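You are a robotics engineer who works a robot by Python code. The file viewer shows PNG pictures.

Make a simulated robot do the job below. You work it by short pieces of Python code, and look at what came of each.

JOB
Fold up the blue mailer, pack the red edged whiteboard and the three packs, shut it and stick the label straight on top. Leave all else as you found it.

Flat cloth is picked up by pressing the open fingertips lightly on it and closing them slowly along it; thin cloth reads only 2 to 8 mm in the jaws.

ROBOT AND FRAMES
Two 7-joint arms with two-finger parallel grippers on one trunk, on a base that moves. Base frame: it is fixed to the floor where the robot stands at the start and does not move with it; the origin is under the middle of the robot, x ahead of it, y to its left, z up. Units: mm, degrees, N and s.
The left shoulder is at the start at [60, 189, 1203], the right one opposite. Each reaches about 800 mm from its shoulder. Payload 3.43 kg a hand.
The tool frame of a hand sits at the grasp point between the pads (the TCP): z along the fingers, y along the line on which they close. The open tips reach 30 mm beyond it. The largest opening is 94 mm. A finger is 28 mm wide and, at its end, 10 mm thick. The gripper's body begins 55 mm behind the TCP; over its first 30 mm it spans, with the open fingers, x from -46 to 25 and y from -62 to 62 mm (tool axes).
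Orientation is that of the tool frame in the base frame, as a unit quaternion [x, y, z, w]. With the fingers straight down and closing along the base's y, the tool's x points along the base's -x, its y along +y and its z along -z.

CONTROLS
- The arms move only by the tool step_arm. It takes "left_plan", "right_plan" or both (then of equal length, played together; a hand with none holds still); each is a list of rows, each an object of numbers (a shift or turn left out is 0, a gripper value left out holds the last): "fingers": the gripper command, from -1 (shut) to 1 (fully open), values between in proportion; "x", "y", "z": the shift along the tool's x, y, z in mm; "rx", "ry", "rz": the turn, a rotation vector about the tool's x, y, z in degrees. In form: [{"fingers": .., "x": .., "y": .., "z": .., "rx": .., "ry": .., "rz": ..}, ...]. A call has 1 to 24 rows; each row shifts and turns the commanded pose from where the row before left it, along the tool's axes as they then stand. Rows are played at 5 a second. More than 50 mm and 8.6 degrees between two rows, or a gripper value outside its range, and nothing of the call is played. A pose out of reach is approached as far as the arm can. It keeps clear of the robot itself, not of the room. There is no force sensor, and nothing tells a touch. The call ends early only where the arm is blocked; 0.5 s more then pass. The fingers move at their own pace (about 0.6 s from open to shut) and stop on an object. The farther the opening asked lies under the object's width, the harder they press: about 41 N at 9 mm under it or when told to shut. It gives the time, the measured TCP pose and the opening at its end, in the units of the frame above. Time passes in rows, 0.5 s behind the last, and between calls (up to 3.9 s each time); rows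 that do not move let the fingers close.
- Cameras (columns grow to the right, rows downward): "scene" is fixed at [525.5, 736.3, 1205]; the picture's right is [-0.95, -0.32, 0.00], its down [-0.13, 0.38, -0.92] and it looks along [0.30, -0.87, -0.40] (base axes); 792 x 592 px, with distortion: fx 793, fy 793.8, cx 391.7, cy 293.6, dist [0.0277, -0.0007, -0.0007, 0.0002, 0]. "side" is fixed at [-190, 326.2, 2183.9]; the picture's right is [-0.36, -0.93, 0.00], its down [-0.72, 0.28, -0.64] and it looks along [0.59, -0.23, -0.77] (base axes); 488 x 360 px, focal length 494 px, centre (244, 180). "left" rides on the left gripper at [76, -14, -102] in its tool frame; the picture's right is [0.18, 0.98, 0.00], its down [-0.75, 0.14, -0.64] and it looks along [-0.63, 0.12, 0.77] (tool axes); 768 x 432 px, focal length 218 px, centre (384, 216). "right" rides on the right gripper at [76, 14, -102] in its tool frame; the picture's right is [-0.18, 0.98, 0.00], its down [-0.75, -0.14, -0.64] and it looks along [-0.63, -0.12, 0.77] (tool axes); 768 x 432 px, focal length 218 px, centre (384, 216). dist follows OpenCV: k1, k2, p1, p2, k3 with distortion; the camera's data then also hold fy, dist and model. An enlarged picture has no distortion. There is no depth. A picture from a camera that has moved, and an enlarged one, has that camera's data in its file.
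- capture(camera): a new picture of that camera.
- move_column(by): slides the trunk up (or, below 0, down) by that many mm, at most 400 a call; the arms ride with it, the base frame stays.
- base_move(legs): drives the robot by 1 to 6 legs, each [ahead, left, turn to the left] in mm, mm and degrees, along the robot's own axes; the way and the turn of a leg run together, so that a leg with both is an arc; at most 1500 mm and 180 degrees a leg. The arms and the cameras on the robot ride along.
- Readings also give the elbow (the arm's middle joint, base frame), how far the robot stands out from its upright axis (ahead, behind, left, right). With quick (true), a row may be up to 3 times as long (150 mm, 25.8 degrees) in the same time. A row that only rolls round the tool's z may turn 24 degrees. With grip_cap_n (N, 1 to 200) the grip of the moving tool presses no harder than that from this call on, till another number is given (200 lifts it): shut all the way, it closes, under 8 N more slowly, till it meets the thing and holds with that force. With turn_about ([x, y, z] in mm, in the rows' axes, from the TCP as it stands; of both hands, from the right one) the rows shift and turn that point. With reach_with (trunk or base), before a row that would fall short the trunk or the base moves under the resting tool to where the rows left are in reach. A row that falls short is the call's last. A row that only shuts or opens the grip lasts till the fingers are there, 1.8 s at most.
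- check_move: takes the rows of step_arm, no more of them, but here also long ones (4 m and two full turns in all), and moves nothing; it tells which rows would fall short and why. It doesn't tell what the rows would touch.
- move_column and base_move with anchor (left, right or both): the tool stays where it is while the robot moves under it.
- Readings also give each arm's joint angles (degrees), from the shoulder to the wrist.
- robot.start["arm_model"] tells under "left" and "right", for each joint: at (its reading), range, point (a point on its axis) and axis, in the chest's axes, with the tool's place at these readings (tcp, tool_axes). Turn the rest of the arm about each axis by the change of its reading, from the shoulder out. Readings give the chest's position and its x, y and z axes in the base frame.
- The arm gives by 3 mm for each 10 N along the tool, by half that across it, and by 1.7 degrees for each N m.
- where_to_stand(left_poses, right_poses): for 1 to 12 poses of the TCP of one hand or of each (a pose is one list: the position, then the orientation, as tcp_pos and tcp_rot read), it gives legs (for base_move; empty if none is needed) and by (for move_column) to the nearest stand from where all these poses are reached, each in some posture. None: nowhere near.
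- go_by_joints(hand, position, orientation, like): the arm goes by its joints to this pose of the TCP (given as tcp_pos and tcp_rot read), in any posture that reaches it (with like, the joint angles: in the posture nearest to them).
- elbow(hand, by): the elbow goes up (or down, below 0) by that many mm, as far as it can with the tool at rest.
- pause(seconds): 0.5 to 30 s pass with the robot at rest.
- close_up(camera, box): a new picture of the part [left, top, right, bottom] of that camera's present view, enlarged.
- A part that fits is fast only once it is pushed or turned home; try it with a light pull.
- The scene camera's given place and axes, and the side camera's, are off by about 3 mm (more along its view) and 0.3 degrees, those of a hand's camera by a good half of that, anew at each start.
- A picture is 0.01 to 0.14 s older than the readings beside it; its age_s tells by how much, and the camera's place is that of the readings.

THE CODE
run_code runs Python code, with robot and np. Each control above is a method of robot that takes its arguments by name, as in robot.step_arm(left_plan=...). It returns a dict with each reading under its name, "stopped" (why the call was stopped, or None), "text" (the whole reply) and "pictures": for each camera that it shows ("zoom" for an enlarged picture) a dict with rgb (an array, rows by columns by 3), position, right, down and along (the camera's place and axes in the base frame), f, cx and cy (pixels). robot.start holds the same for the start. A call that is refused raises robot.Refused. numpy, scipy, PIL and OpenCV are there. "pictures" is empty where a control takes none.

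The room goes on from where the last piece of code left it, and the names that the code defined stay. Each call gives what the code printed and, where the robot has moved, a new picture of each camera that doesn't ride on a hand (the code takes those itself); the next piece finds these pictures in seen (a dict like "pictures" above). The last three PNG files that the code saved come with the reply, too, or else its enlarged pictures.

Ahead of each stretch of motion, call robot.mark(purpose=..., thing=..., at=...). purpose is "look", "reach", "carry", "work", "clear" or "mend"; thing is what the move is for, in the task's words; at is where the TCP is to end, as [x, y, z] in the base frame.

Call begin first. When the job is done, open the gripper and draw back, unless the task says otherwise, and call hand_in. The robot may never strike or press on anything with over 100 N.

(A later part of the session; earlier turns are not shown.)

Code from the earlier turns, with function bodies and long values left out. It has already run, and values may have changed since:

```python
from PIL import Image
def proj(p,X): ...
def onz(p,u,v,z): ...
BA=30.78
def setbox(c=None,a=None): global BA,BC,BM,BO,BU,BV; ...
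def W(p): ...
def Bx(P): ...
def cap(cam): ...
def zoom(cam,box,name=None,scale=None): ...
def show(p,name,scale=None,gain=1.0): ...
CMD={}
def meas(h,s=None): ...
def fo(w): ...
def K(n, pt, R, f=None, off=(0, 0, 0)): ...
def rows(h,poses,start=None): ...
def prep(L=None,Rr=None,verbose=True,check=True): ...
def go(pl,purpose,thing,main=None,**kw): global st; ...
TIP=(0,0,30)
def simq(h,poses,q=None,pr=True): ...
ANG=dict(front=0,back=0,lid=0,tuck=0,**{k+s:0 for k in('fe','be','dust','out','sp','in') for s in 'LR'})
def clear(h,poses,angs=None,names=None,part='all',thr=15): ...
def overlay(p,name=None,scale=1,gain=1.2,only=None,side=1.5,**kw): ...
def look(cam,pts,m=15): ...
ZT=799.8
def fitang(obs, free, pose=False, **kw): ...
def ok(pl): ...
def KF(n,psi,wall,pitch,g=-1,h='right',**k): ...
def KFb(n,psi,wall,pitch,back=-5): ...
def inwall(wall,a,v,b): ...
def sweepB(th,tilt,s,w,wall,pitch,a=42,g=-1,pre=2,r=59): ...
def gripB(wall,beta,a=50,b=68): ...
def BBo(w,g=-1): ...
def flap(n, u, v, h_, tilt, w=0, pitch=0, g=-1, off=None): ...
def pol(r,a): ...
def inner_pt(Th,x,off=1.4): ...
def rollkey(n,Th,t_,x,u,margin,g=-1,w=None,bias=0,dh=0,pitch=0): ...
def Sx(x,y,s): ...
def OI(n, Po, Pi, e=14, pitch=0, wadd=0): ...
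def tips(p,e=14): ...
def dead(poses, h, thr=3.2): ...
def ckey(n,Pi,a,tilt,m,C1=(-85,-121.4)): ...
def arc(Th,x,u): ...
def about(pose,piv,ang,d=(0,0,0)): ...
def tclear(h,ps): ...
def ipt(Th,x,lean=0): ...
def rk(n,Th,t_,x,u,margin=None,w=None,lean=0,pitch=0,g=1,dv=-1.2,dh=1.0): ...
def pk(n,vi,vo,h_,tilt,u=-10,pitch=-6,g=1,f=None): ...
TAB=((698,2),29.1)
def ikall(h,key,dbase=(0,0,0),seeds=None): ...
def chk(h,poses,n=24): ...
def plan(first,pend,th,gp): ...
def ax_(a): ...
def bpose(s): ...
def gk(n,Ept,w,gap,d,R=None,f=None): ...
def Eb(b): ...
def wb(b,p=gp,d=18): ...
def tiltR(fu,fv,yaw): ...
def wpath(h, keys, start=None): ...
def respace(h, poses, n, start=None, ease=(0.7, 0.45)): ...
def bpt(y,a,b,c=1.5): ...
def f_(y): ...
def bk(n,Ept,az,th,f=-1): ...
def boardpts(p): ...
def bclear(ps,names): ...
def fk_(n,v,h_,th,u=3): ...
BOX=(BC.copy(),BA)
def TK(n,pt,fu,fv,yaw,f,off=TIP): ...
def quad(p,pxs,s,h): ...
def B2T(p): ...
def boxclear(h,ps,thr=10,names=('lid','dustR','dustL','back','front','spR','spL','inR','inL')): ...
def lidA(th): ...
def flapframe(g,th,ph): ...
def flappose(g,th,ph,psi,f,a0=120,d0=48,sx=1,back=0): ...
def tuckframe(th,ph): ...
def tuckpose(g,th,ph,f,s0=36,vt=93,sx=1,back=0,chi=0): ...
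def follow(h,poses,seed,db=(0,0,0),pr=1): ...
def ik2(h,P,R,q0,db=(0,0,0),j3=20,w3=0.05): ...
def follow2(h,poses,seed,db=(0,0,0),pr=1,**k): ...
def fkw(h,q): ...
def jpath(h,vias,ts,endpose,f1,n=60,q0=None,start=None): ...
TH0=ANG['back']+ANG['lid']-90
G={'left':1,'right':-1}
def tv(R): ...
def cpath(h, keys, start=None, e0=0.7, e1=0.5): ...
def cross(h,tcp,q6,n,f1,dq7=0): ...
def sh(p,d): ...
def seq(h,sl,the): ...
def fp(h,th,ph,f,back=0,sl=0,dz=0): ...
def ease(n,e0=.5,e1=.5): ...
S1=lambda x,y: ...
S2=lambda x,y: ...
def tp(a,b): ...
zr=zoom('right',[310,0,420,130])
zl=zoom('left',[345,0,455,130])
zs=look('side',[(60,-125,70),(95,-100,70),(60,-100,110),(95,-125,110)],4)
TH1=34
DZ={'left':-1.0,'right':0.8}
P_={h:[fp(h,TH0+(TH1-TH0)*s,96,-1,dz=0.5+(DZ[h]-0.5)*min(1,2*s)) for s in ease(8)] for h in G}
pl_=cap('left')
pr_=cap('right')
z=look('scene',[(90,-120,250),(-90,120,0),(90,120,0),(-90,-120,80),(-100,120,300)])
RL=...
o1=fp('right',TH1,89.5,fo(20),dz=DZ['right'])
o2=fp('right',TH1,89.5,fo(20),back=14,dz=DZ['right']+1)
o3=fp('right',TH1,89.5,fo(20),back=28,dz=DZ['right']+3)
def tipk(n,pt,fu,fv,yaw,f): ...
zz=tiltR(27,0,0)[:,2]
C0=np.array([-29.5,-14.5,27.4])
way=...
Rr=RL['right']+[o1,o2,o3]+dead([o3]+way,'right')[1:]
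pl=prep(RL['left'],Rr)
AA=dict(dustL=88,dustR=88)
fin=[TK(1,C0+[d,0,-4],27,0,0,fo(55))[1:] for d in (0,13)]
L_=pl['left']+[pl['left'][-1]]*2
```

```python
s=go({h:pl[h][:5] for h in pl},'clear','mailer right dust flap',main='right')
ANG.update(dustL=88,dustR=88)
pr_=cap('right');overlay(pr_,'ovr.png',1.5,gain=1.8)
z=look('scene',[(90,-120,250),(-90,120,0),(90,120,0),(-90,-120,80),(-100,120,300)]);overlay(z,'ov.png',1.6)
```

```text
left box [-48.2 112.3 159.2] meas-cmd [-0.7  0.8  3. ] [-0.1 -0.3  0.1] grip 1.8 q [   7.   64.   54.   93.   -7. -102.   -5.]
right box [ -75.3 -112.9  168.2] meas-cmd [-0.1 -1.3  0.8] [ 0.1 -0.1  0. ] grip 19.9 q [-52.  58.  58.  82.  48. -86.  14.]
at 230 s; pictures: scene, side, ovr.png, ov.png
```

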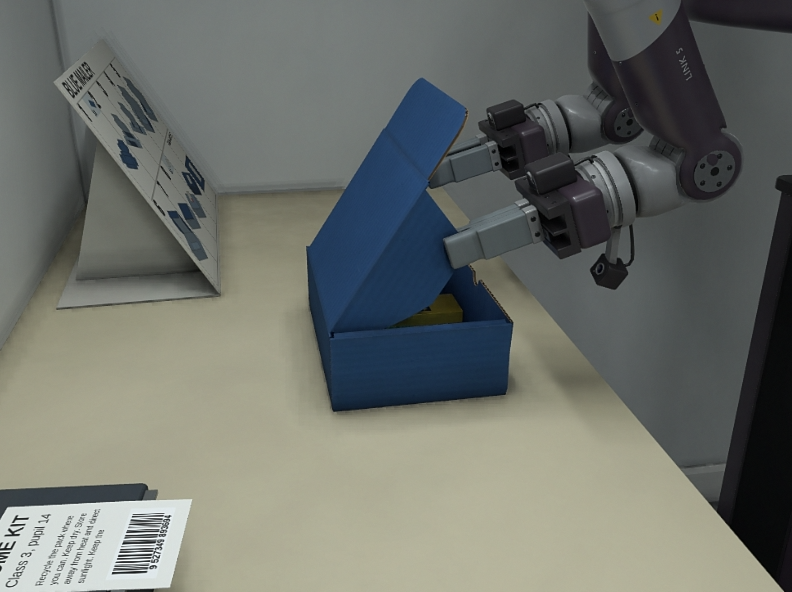

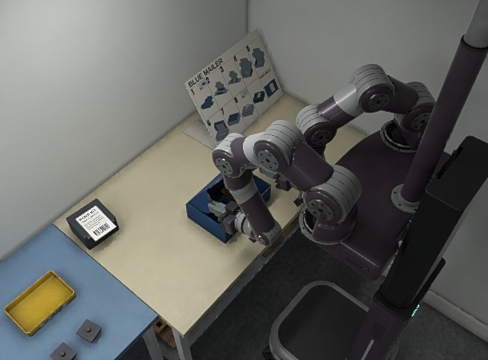

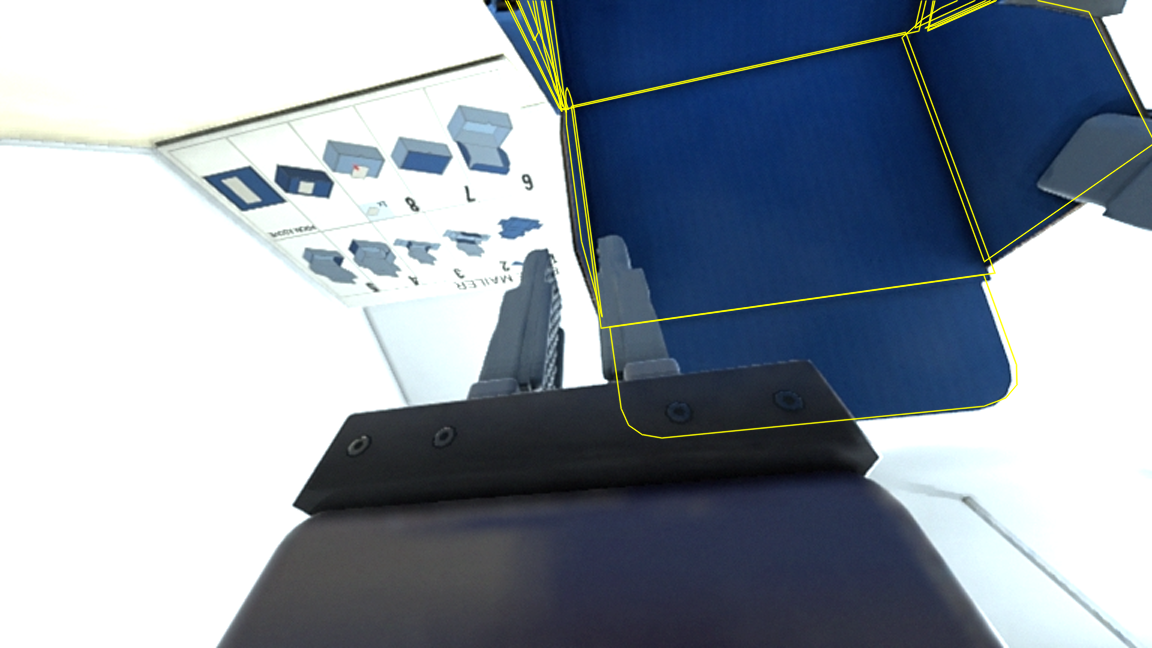

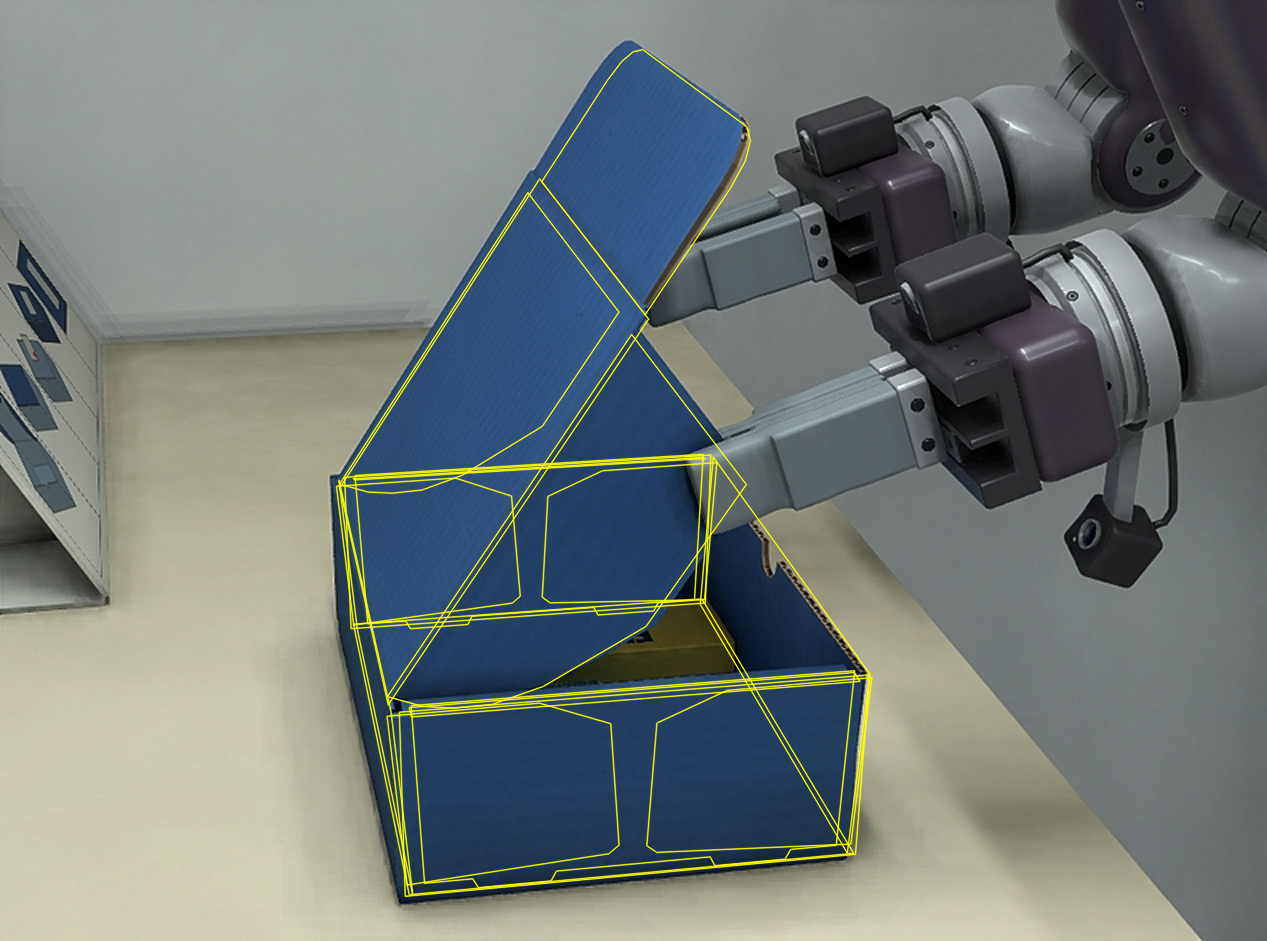

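```python
rest=[sh(p,(4.5*min(1,i/5),0,0)) for i,p in enumerate(Rr[5:])]
pl=prep(None,rest)
s=go(pl,'mend','packs that slid against the front wall')
pH=cap('right');show(pH,'r.png',1.5,1.3)
z2=look('scene',[(-95,-125,80),(95,-125,80),(-95,125,0),(95,125,0)],8);show(z2,'z2.png',1.5,1.7)
pHl=cap('left');show(pHl,'l.png',1.5,1.5)
```

```text
rows 11 hand gap min 28 at 10
right max step 15.5 mm 6.2 deg lowest body h 102
every row is in reach
left box [-48.4 112.4 159.2] meas-cmd [-0.9  0.9  3. ] [-0.1 -0.3  0.1] grip 1.8 q [   7.   64.   54.   93.   -7. -102.   -5.]
right box [-53.7 -13.6  85.7] meas-cmd [ 1.3  0.9 -0.5] [-0.1 -0.4 -0.1] grip 52.8 q [-47.  64.  31.  78.  59. -23. -15.]
at 233 s; pictures: scene, side, r.png, z2.png, l.png
```

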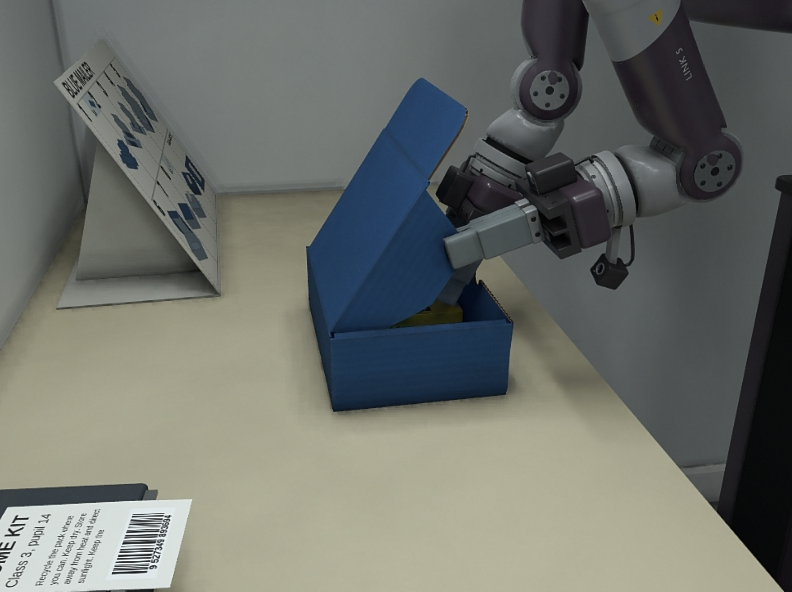

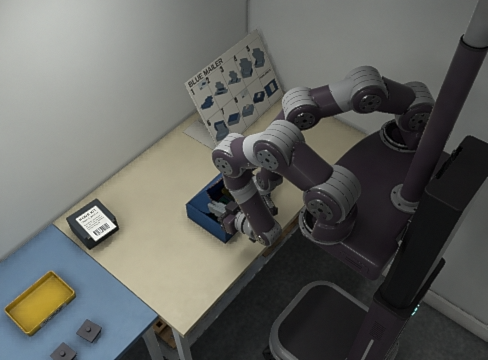

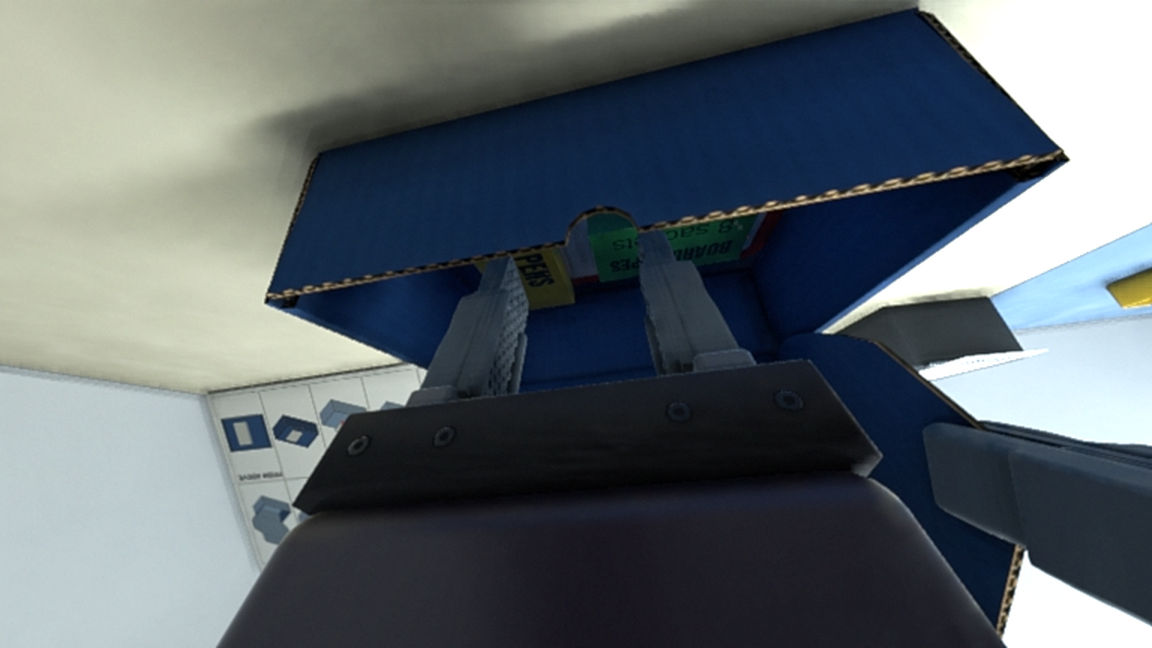

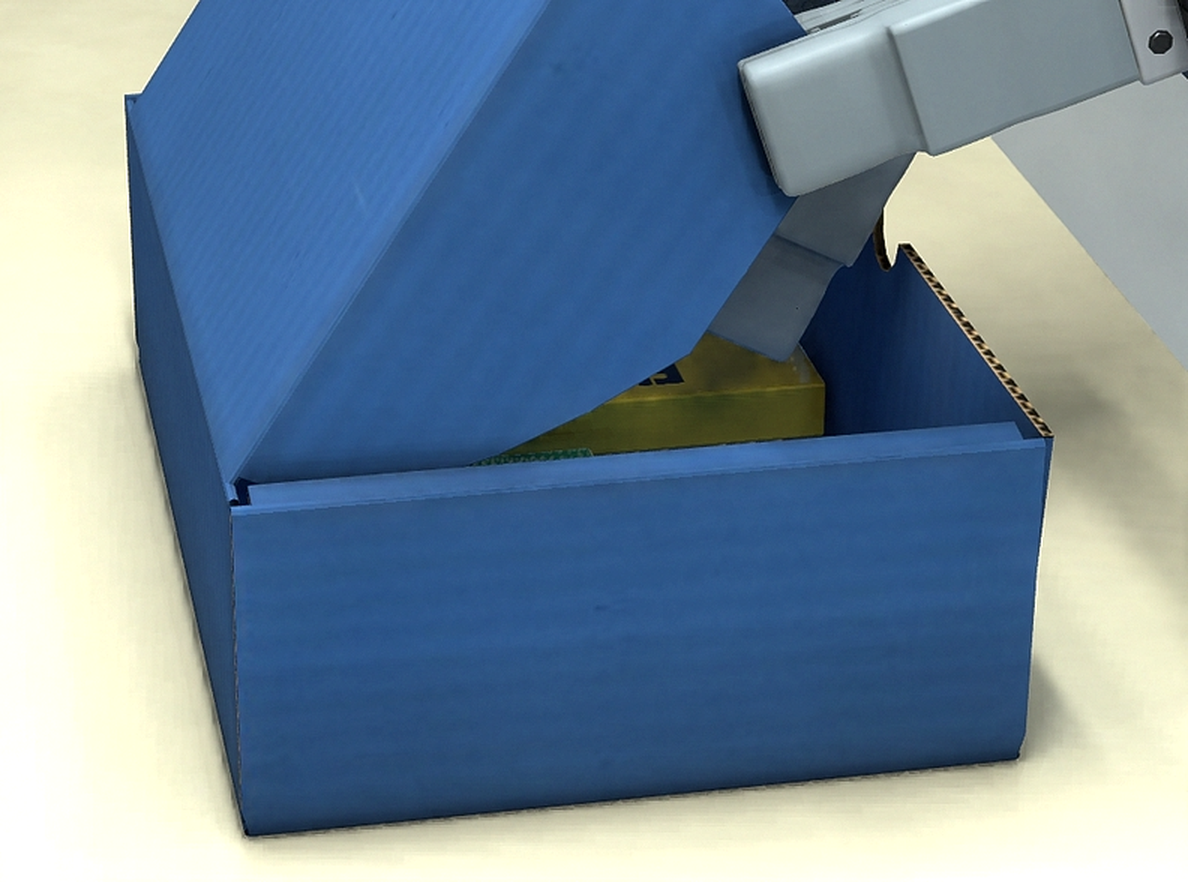

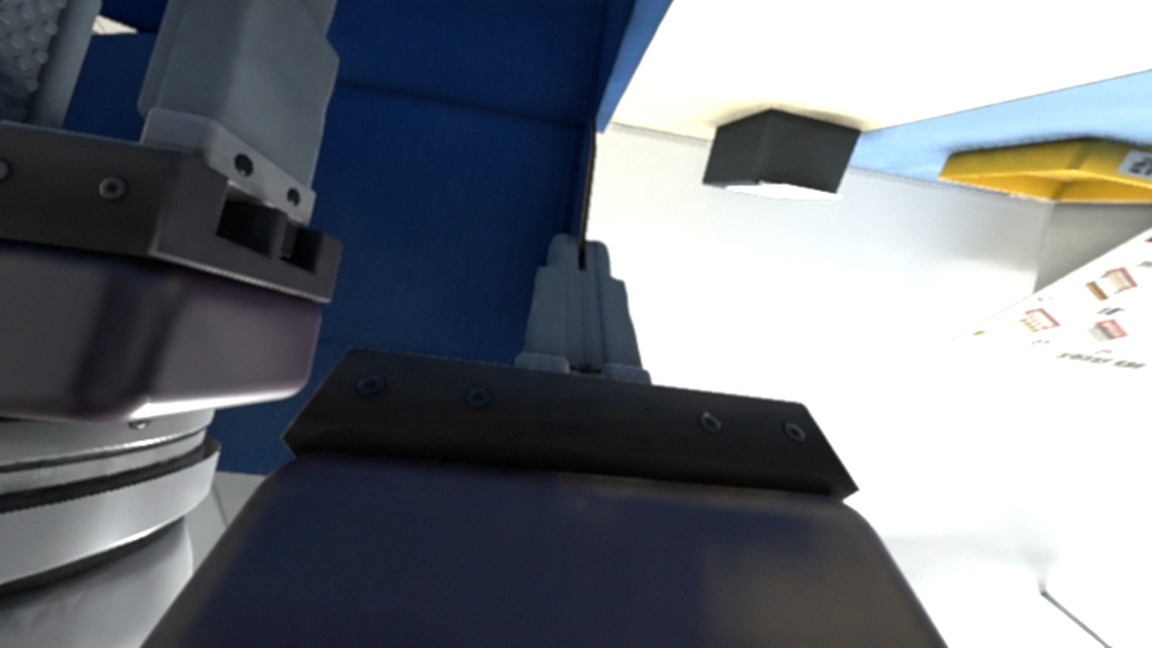

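```python
import os
print(os.path.exists('z.png'))
zs=look('side',[(-90,-125,0),(90,125,0),(-90,125,80),(90,-125,80),(-90,-125,80),(-90,125,0)],6)
if os.path.exists('z.png'):
    im=Image.open('z.png');print(im.size)
    tiles=[im.crop((x-30,y-20,x+30,y+45)).resize((480,520),Image.BICUBIC) for x,y in ((481,296),(484,566),(578,421))]
    out=Image.new('RGB',(1440,520))
    for i,t_ in enumerate(tiles): out.paste(t_,(480*i,0))
    out.save('crop.png')
z3=look('side',[(-90,-125,0),(90,125,0),(-90,125,80),(90,-125,80),(-90,-125,80),(-90,125,0)],6);show(z3,'z3.png',2.2,1.8)
```

```text
True
(1073, 792)
at 233 s; pictures: crop.png, z3.png
```

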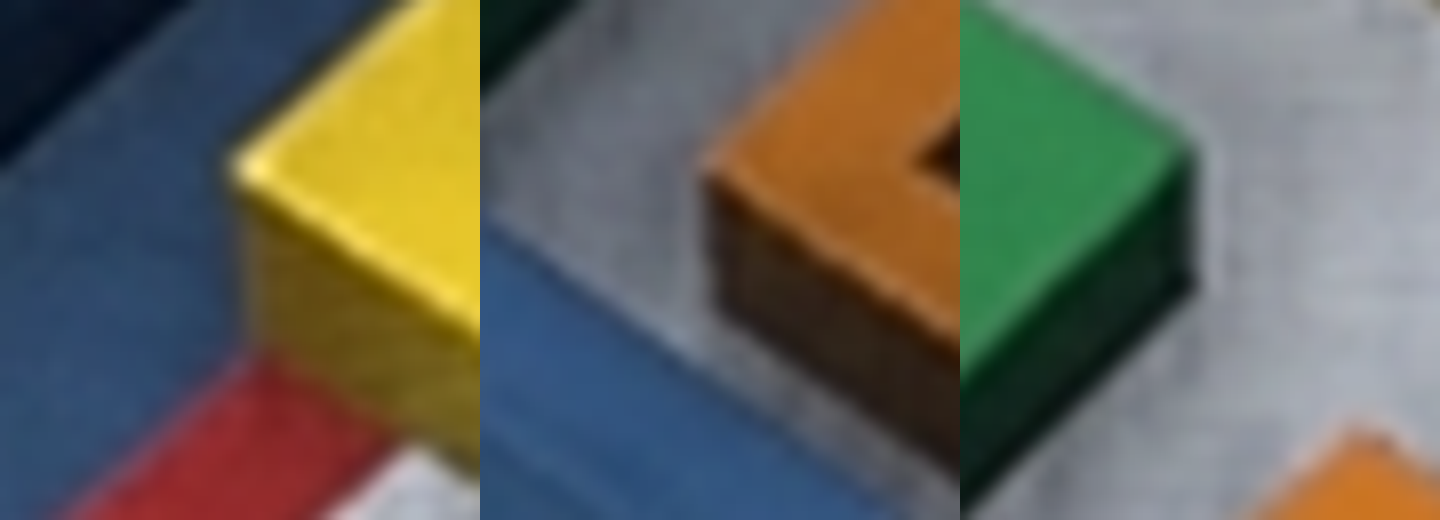

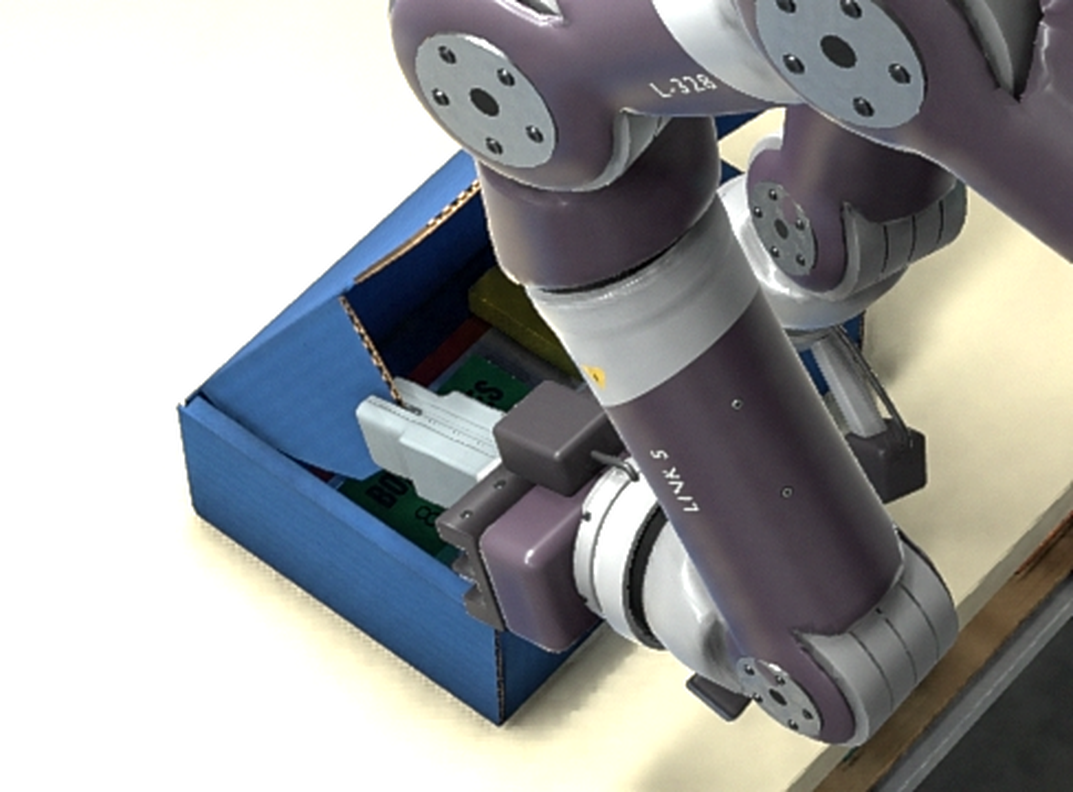

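```python
im=np.asarray(Image.open('z.png')).astype(float)
from scipy.ndimage import map_coordinates
def prof(x,y0,y1,dx):
    ys=np.arange(y0,y1,.25);xs=x+(ys-y0)*dx
    v=np.array([map_coordinates(im[...,c],[ys,xs],order=3) for c in range(3)]).T
    g=np.linalg.norm(np.gradient(v,axis=0),axis=1);pk=[i for i in range(1,len(g)-1) if g[i]>=g[i-1] and g[i]>g[i+1]]
    pk=sorted(sorted(pk,key=lambda i:-g[i])[:2]);return ys[pk]
def hgt(x,ya,yb,dx):
    P=onz(zs,*Sx(x,yb,2.2),ZT+7);q=proj(zs,np.array([P,P+[0,0,15]]));return (yb-ya)/((q[0,1]-q[1,1])*2.2)*15
for nm,pts in (('yellow',[(520,321),(560,348),(620,388),(660,415)]),('magnets',[(492,572),(500,578),(508,583)]),('green',[(570,428),(540,455),(500,492),(470,519)])):
    r=[]
    for x,y in pts:
        e=prof(x,y-8,y+32,0.0);r.append(round(hgt(x,e[0],e[1],0),1))
    print(nm,r)
print(proj(zs,np.array([W((0,-31,6)),W((0,-31,21)),W((-40,75,6)),W((-40,75,21))]))*2.2)
obs=[(pH,Sx(918,9,1.5),'front',(0,117.2,-1.4)),(pH,Sx(319,153,1.5),'front',(0,-117.2,-1.4)),(pH,Sx(1060,151,1.5),'front',(74.7,117.2,-1.4)),(pH,Sx(268,295,1.5),'front',(74.7,-117.2,-1.4)),
     (z2,Sx(245,834,1.5),'outL',(85,-1,-1.4)),(z2,Sx(1019,757,1.5),'outL',(-85,-1,-1.4)),(z2,Sx(232,512,1.5),'outL',(85,76,-1.4)),(z2,Sx(1043,447,1.5),'outL',(-85,76,-1.4)),(z2,Sx(125,96,1.5),'back',(74.7,-117.2,-1.4))]
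x=fitang(obs,['front','back','outL'],pose=True)
print('yellow back corner',Bx(onz(pH,*Sx(573,288,1.5),ZT+21.5)).round(1),Bx(onz(pH,*Sx(574,303,1.5),ZT+6)).round(1),'green back-right',Bx(onz(pH,*Sx(600,283,1.5),ZT+19)).round(1))
```

```text
yellow [np.float64(13.5), np.float64(13.8), np.float64(13.6), np.float64(13.8)]
magnets [np.float64(12.6), np.float64(11.7), np.float64(12.8)]
green [np.float64(12.7), np.float64(13.7), np.float64(12.8), np.float64(13.4)]
[[588.56399117 388.28876372]
 [588.1711696  367.23438929]
 [497.22691469 595.05901887]
 [496.17520526 574.58691174]]
{'front': np.float64(88.4), 'back': np.float64(89.7), 'outL': np.float64(89.5), 'du': np.float64(4.7), 'dv': np.float64(1.4), 'dyaw': np.float64(0.5)} res mm [-4.1 -2.6  2.2 -3.5 -0.3 -0.5  0.7 -1.  -1.1  1.5  0.5  1.5 -0.8  0.4  0.1 -0.3  0.2  2.7]
yellow back corner [ 43.6 -26.9  21.5] [ 97.9 -34.5   6. ] green back-right [46.8 -7.2 19. ]
at 233 s; pictures: none, as the robot has not moved
```

```python
f=CMD['right'][2]
Rd=tiltR(27,-1.7,0.6)
def dp(pt): return K(1,pt,Rd,f,TIP)[1:]
print(tips(dp((-28,-14,24.7)),-14))
Dn=cpath('right',[(2,dp((-33,-14.5,38))),(3,dp((-28.5,-14.5,21.7)))],e1=.4)
clear('right',Dn,dict(front=88.4),['front'],thr=16)
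pl=prep(None,Dn)
s=go(pl,'mend','packs that slid against the front wall')
print(tips((*meas('right'),f),-14))
pH=cap('right');show(pH,'r.png',1.5,1.3)
z2=look('scene',[(-95,-125,80),(95,-125,80),(-95,125,0),(95,125,0)],8);show(z2,'z2.png',1.5,1.7)
```

```text
(array([-40.4, -40.5,  19.2]), array([-40.5,  12. ,  17.5]), 52.5)
0 tip [-37. -15.  49.] {'front': 14.2}
1 tip [-33. -14.  38.] {'front': 12.6}
2 tip [-31. -14.  31.] {'front': 11.1}
3 tip [-29. -14.  25.] {'front': 9.9}
4 tip [-29. -14.  22.] {'front': 7.7}
rows 5 hand gap min 26 at 4
right max step 11.6 mm 1.1 deg lowest body h 84
every row is in reach
left box [-48.5 112.3 159.1] meas-cmd [-1.   0.8  2.9] [-0.1 -0.2  0.2] grip 1.8 q [   7.   64.   54.   93.   -7. -102.   -5.]
right box [-42.  -12.8  53.7] meas-cmd [0.1 0.8 5.3] [ 0.4  0.1 -0.1] grip 52.4 q [-46.  73.  25.  72.  65. -22. -22.]
(array([-40.9, -39.9,  21.3]), array([-40.9,  12.6,  19.9]), 52.5)
at 234 s; pictures: scene, side, r.png, z2.png
```

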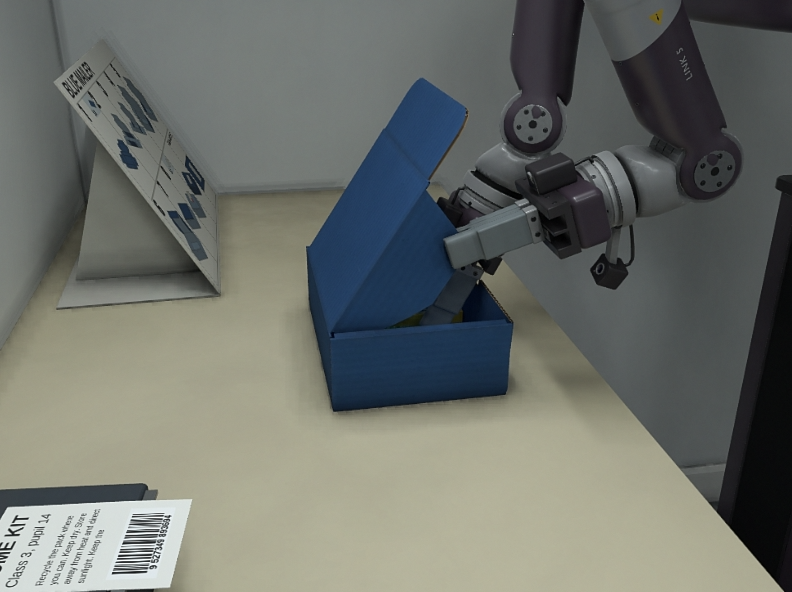

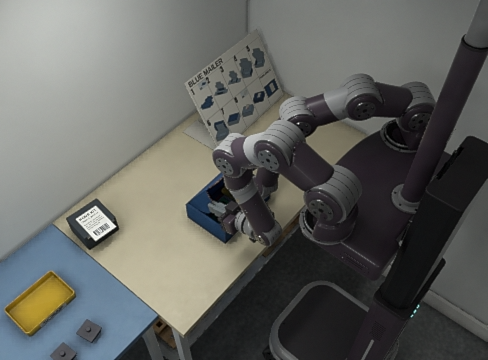

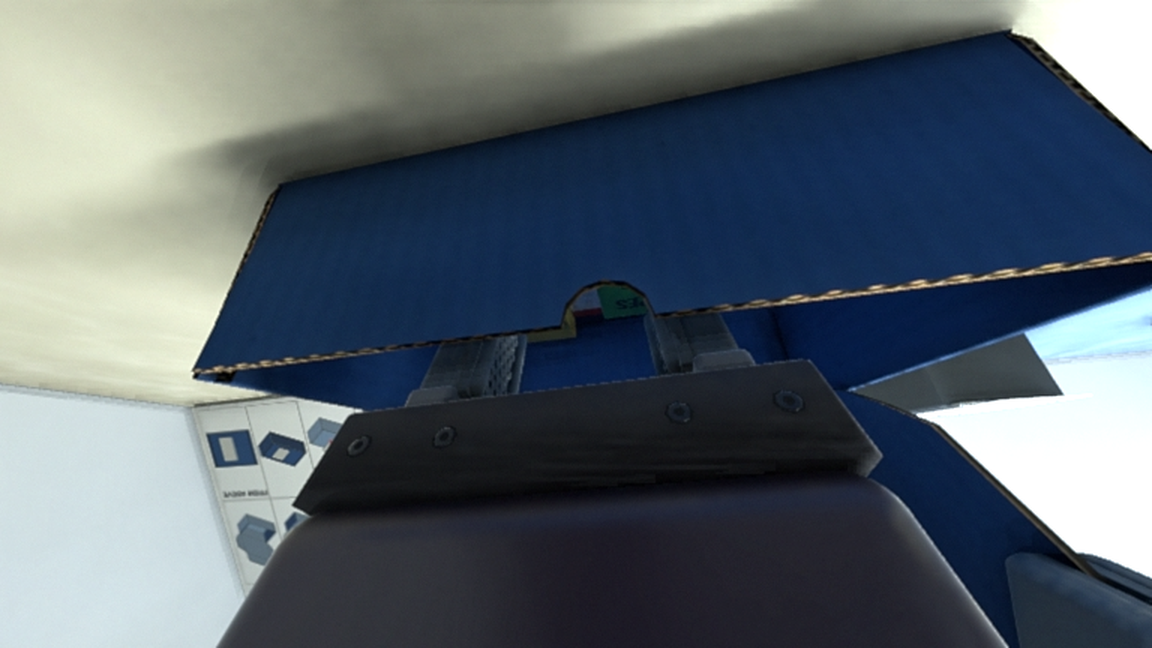

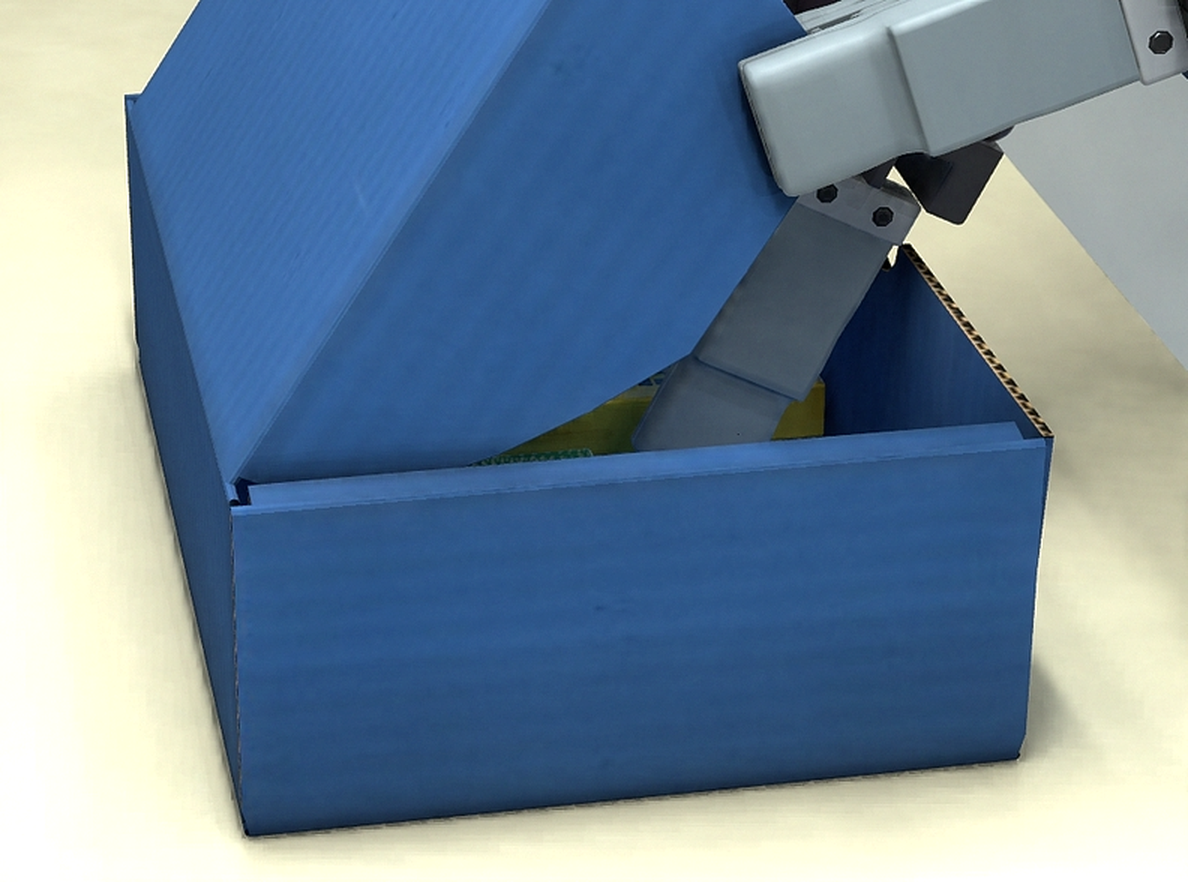

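```python
Dg=[dp((-28.5+14*s_,-14.5,22.0)) for s_ in ease(4,.6,.7)]
pl=prep(None,Dg)
s=go(pl,'mend','packs that slid against the front wall')
pH=cap('right');show(pH,'r.png',1.5,1.3)
z2=look('scene',[(-95,-125,80),(95,-125,80),(-95,125,0),(95,125,0)],8);show(z2,'z2.png',1.5,1.7)
z3=look('side',[(-90,-125,0),(90,125,0),(-90,125,80),(90,-125,80),(-90,-125,80),(-90,125,0)],6);show(z3,'z3.png',2.2,1.8)
```

```text
rows 4 hand gap min 26 at 1
right max step 4.2 mm 0.0 deg lowest body h 84
every row is in reach
left box [-48.5 112.4 159. ] meas-cmd [-1.   0.9  2.8] [-0.1 -0.4  0.1] grip 1.8 q [   7.   64.   54.   93.   -7. -102.   -5.]
right box [-27.8 -11.5  53.3] meas-cmd [0.3 2.1 4.6] [ 0.4 -0.2  0.2] grip 52.8 q [-44.  75.  22.  72.  67. -21. -26.]
at 236 s; pictures: scene, side, r.png, z2.png, z3.png
```

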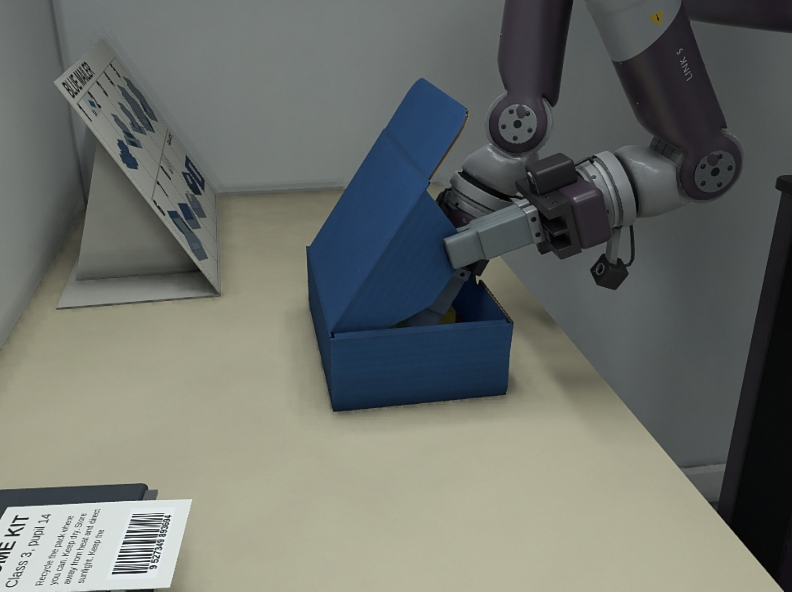

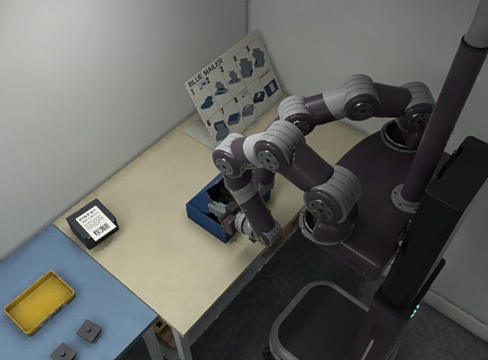

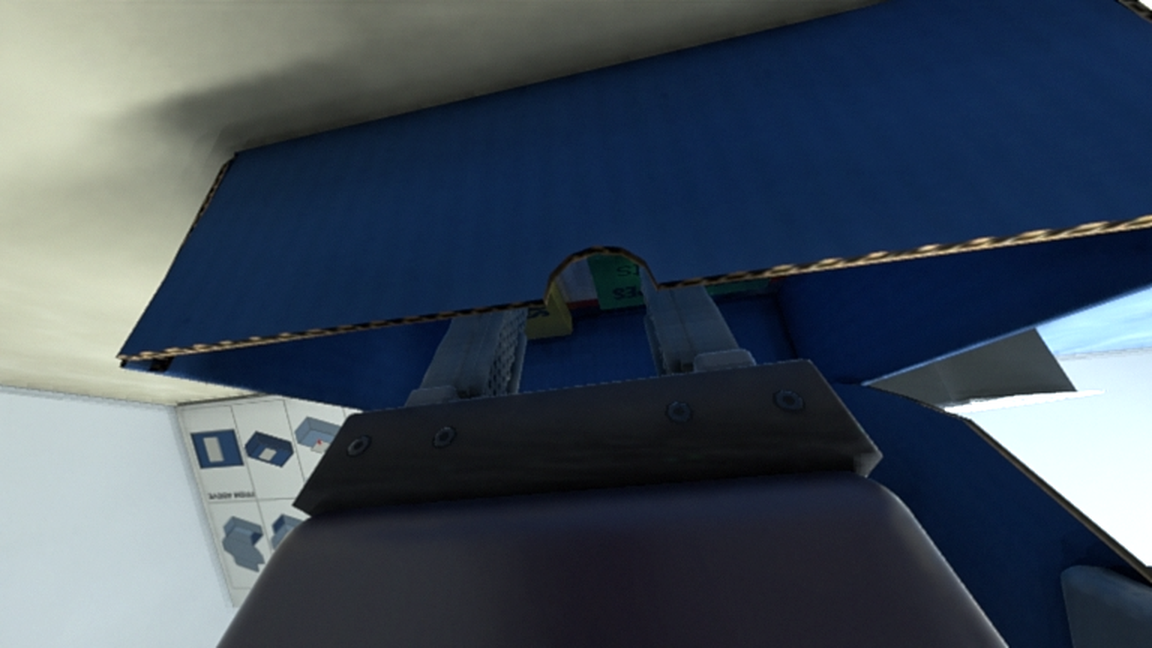

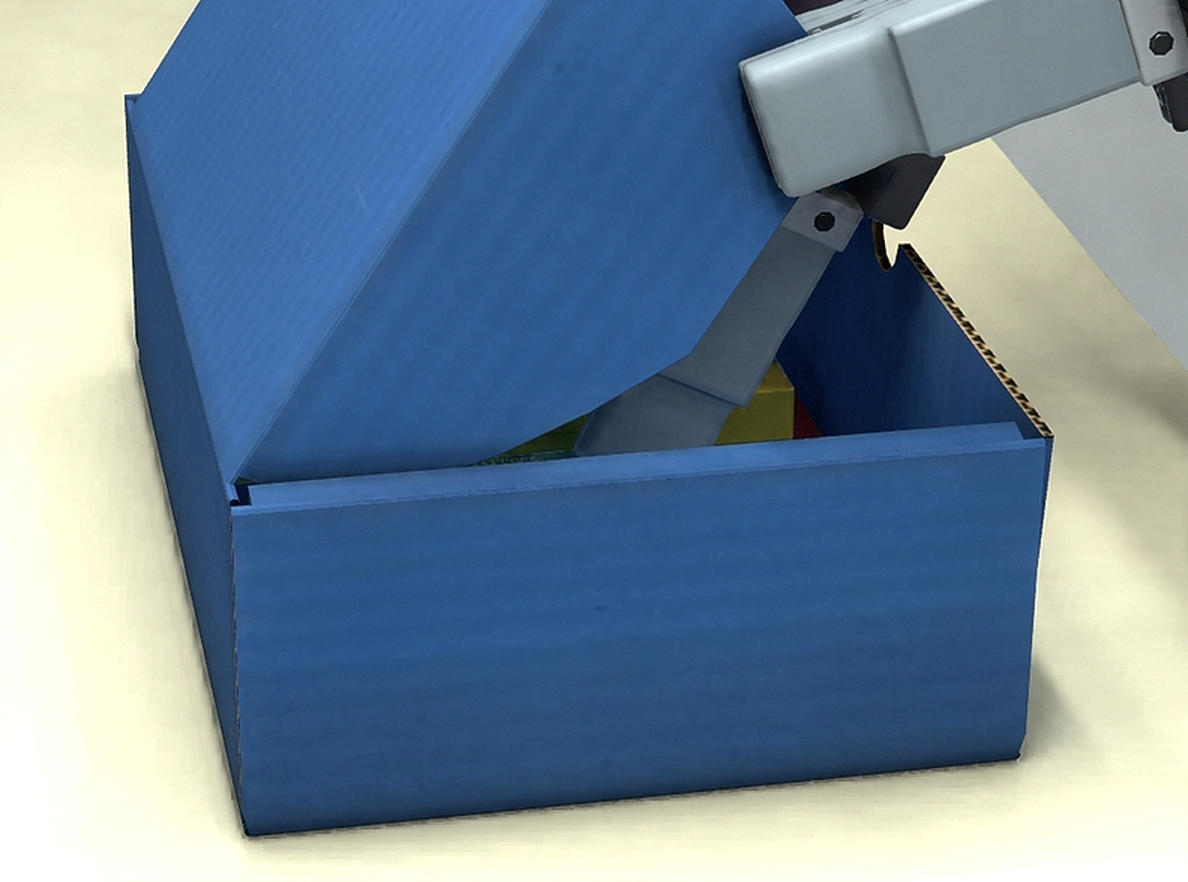

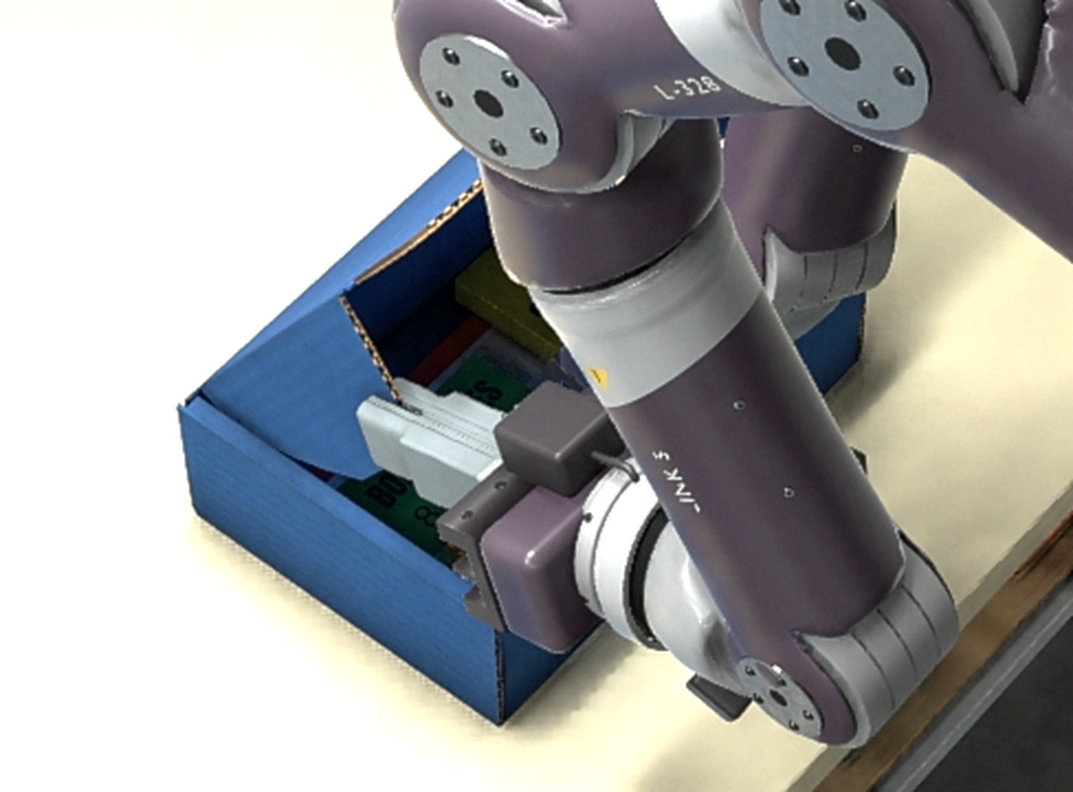

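```python
zc=look('scene',[(90,-120,250),(-90,120,0),(90,120,0),(-90,-120,80),(-100,120,300)]);show(zc,'zc.png',1.6,1.4)
obs=[(z2,Sx(245,834,1.5),'outL',(85,-1,-1.4)),(z2,Sx(1019,757,1.5),'outL',(-85,-1,-1.4)),(z2,Sx(232,512,1.5),'outL',(85,76,-1.4)),(z2,Sx(1043,447,1.5),'outL',(-85,76,-1.4)),(z2,Sx(125,96,1.5),'back',(74.7,-117.2,-1.4)),
     (z2,Sx(1052,437,1.5),'front',(74.7,117.2,-1.4)),(pH,Sx(237,153,1.5),'front',(0,-117.2,-1.4)),(pH,Sx(119,355,1.5),'front',(74.7,-117.2,-1.4)),
     (z3,Sx(178,406,2.2),'outL',(85,76,-1.4)),(z3,Sx(500,725,2.2),'outL',(-85,-1,-1.4)),(z3,Sx(192,508,2.2),'outL',(85,-1,-1.4))]
x=fitang(obs,['front','back','outL'],pose=True)
BOX0=BOX
nb=W((x[3],x[4],0))[:2];BOX=(nb,BA+x[5]);setbox(*BOX);dA=BOX[1]-TAB[1]
ANG.update(front=x[0],back=x[1],outL=x[2],outR=89.5,spR=80,inR=100);ANG['lid']=lidA(33.5)
overlay(zc,'ov.png',1.6)
```

```text
{'front': np.float64(87.4), 'back': np.float64(91.4), 'outL': np.float64(88.2), 'du': np.float64(5.8), 'dv': np.float64(-1.4), 'dyaw': np.float64(1.0)} res mm [-1.4  0.4 -0.7 -0.4 -0.9  0.2 -0.5 -1.1  0.1  1.9 -1.3 -0.9  1.  -1.1 -0.  -1.7 -0.7  0.2  2.1  0.4  2.   1.7]
at 236 s; pictures: zc.png, ov.png
```

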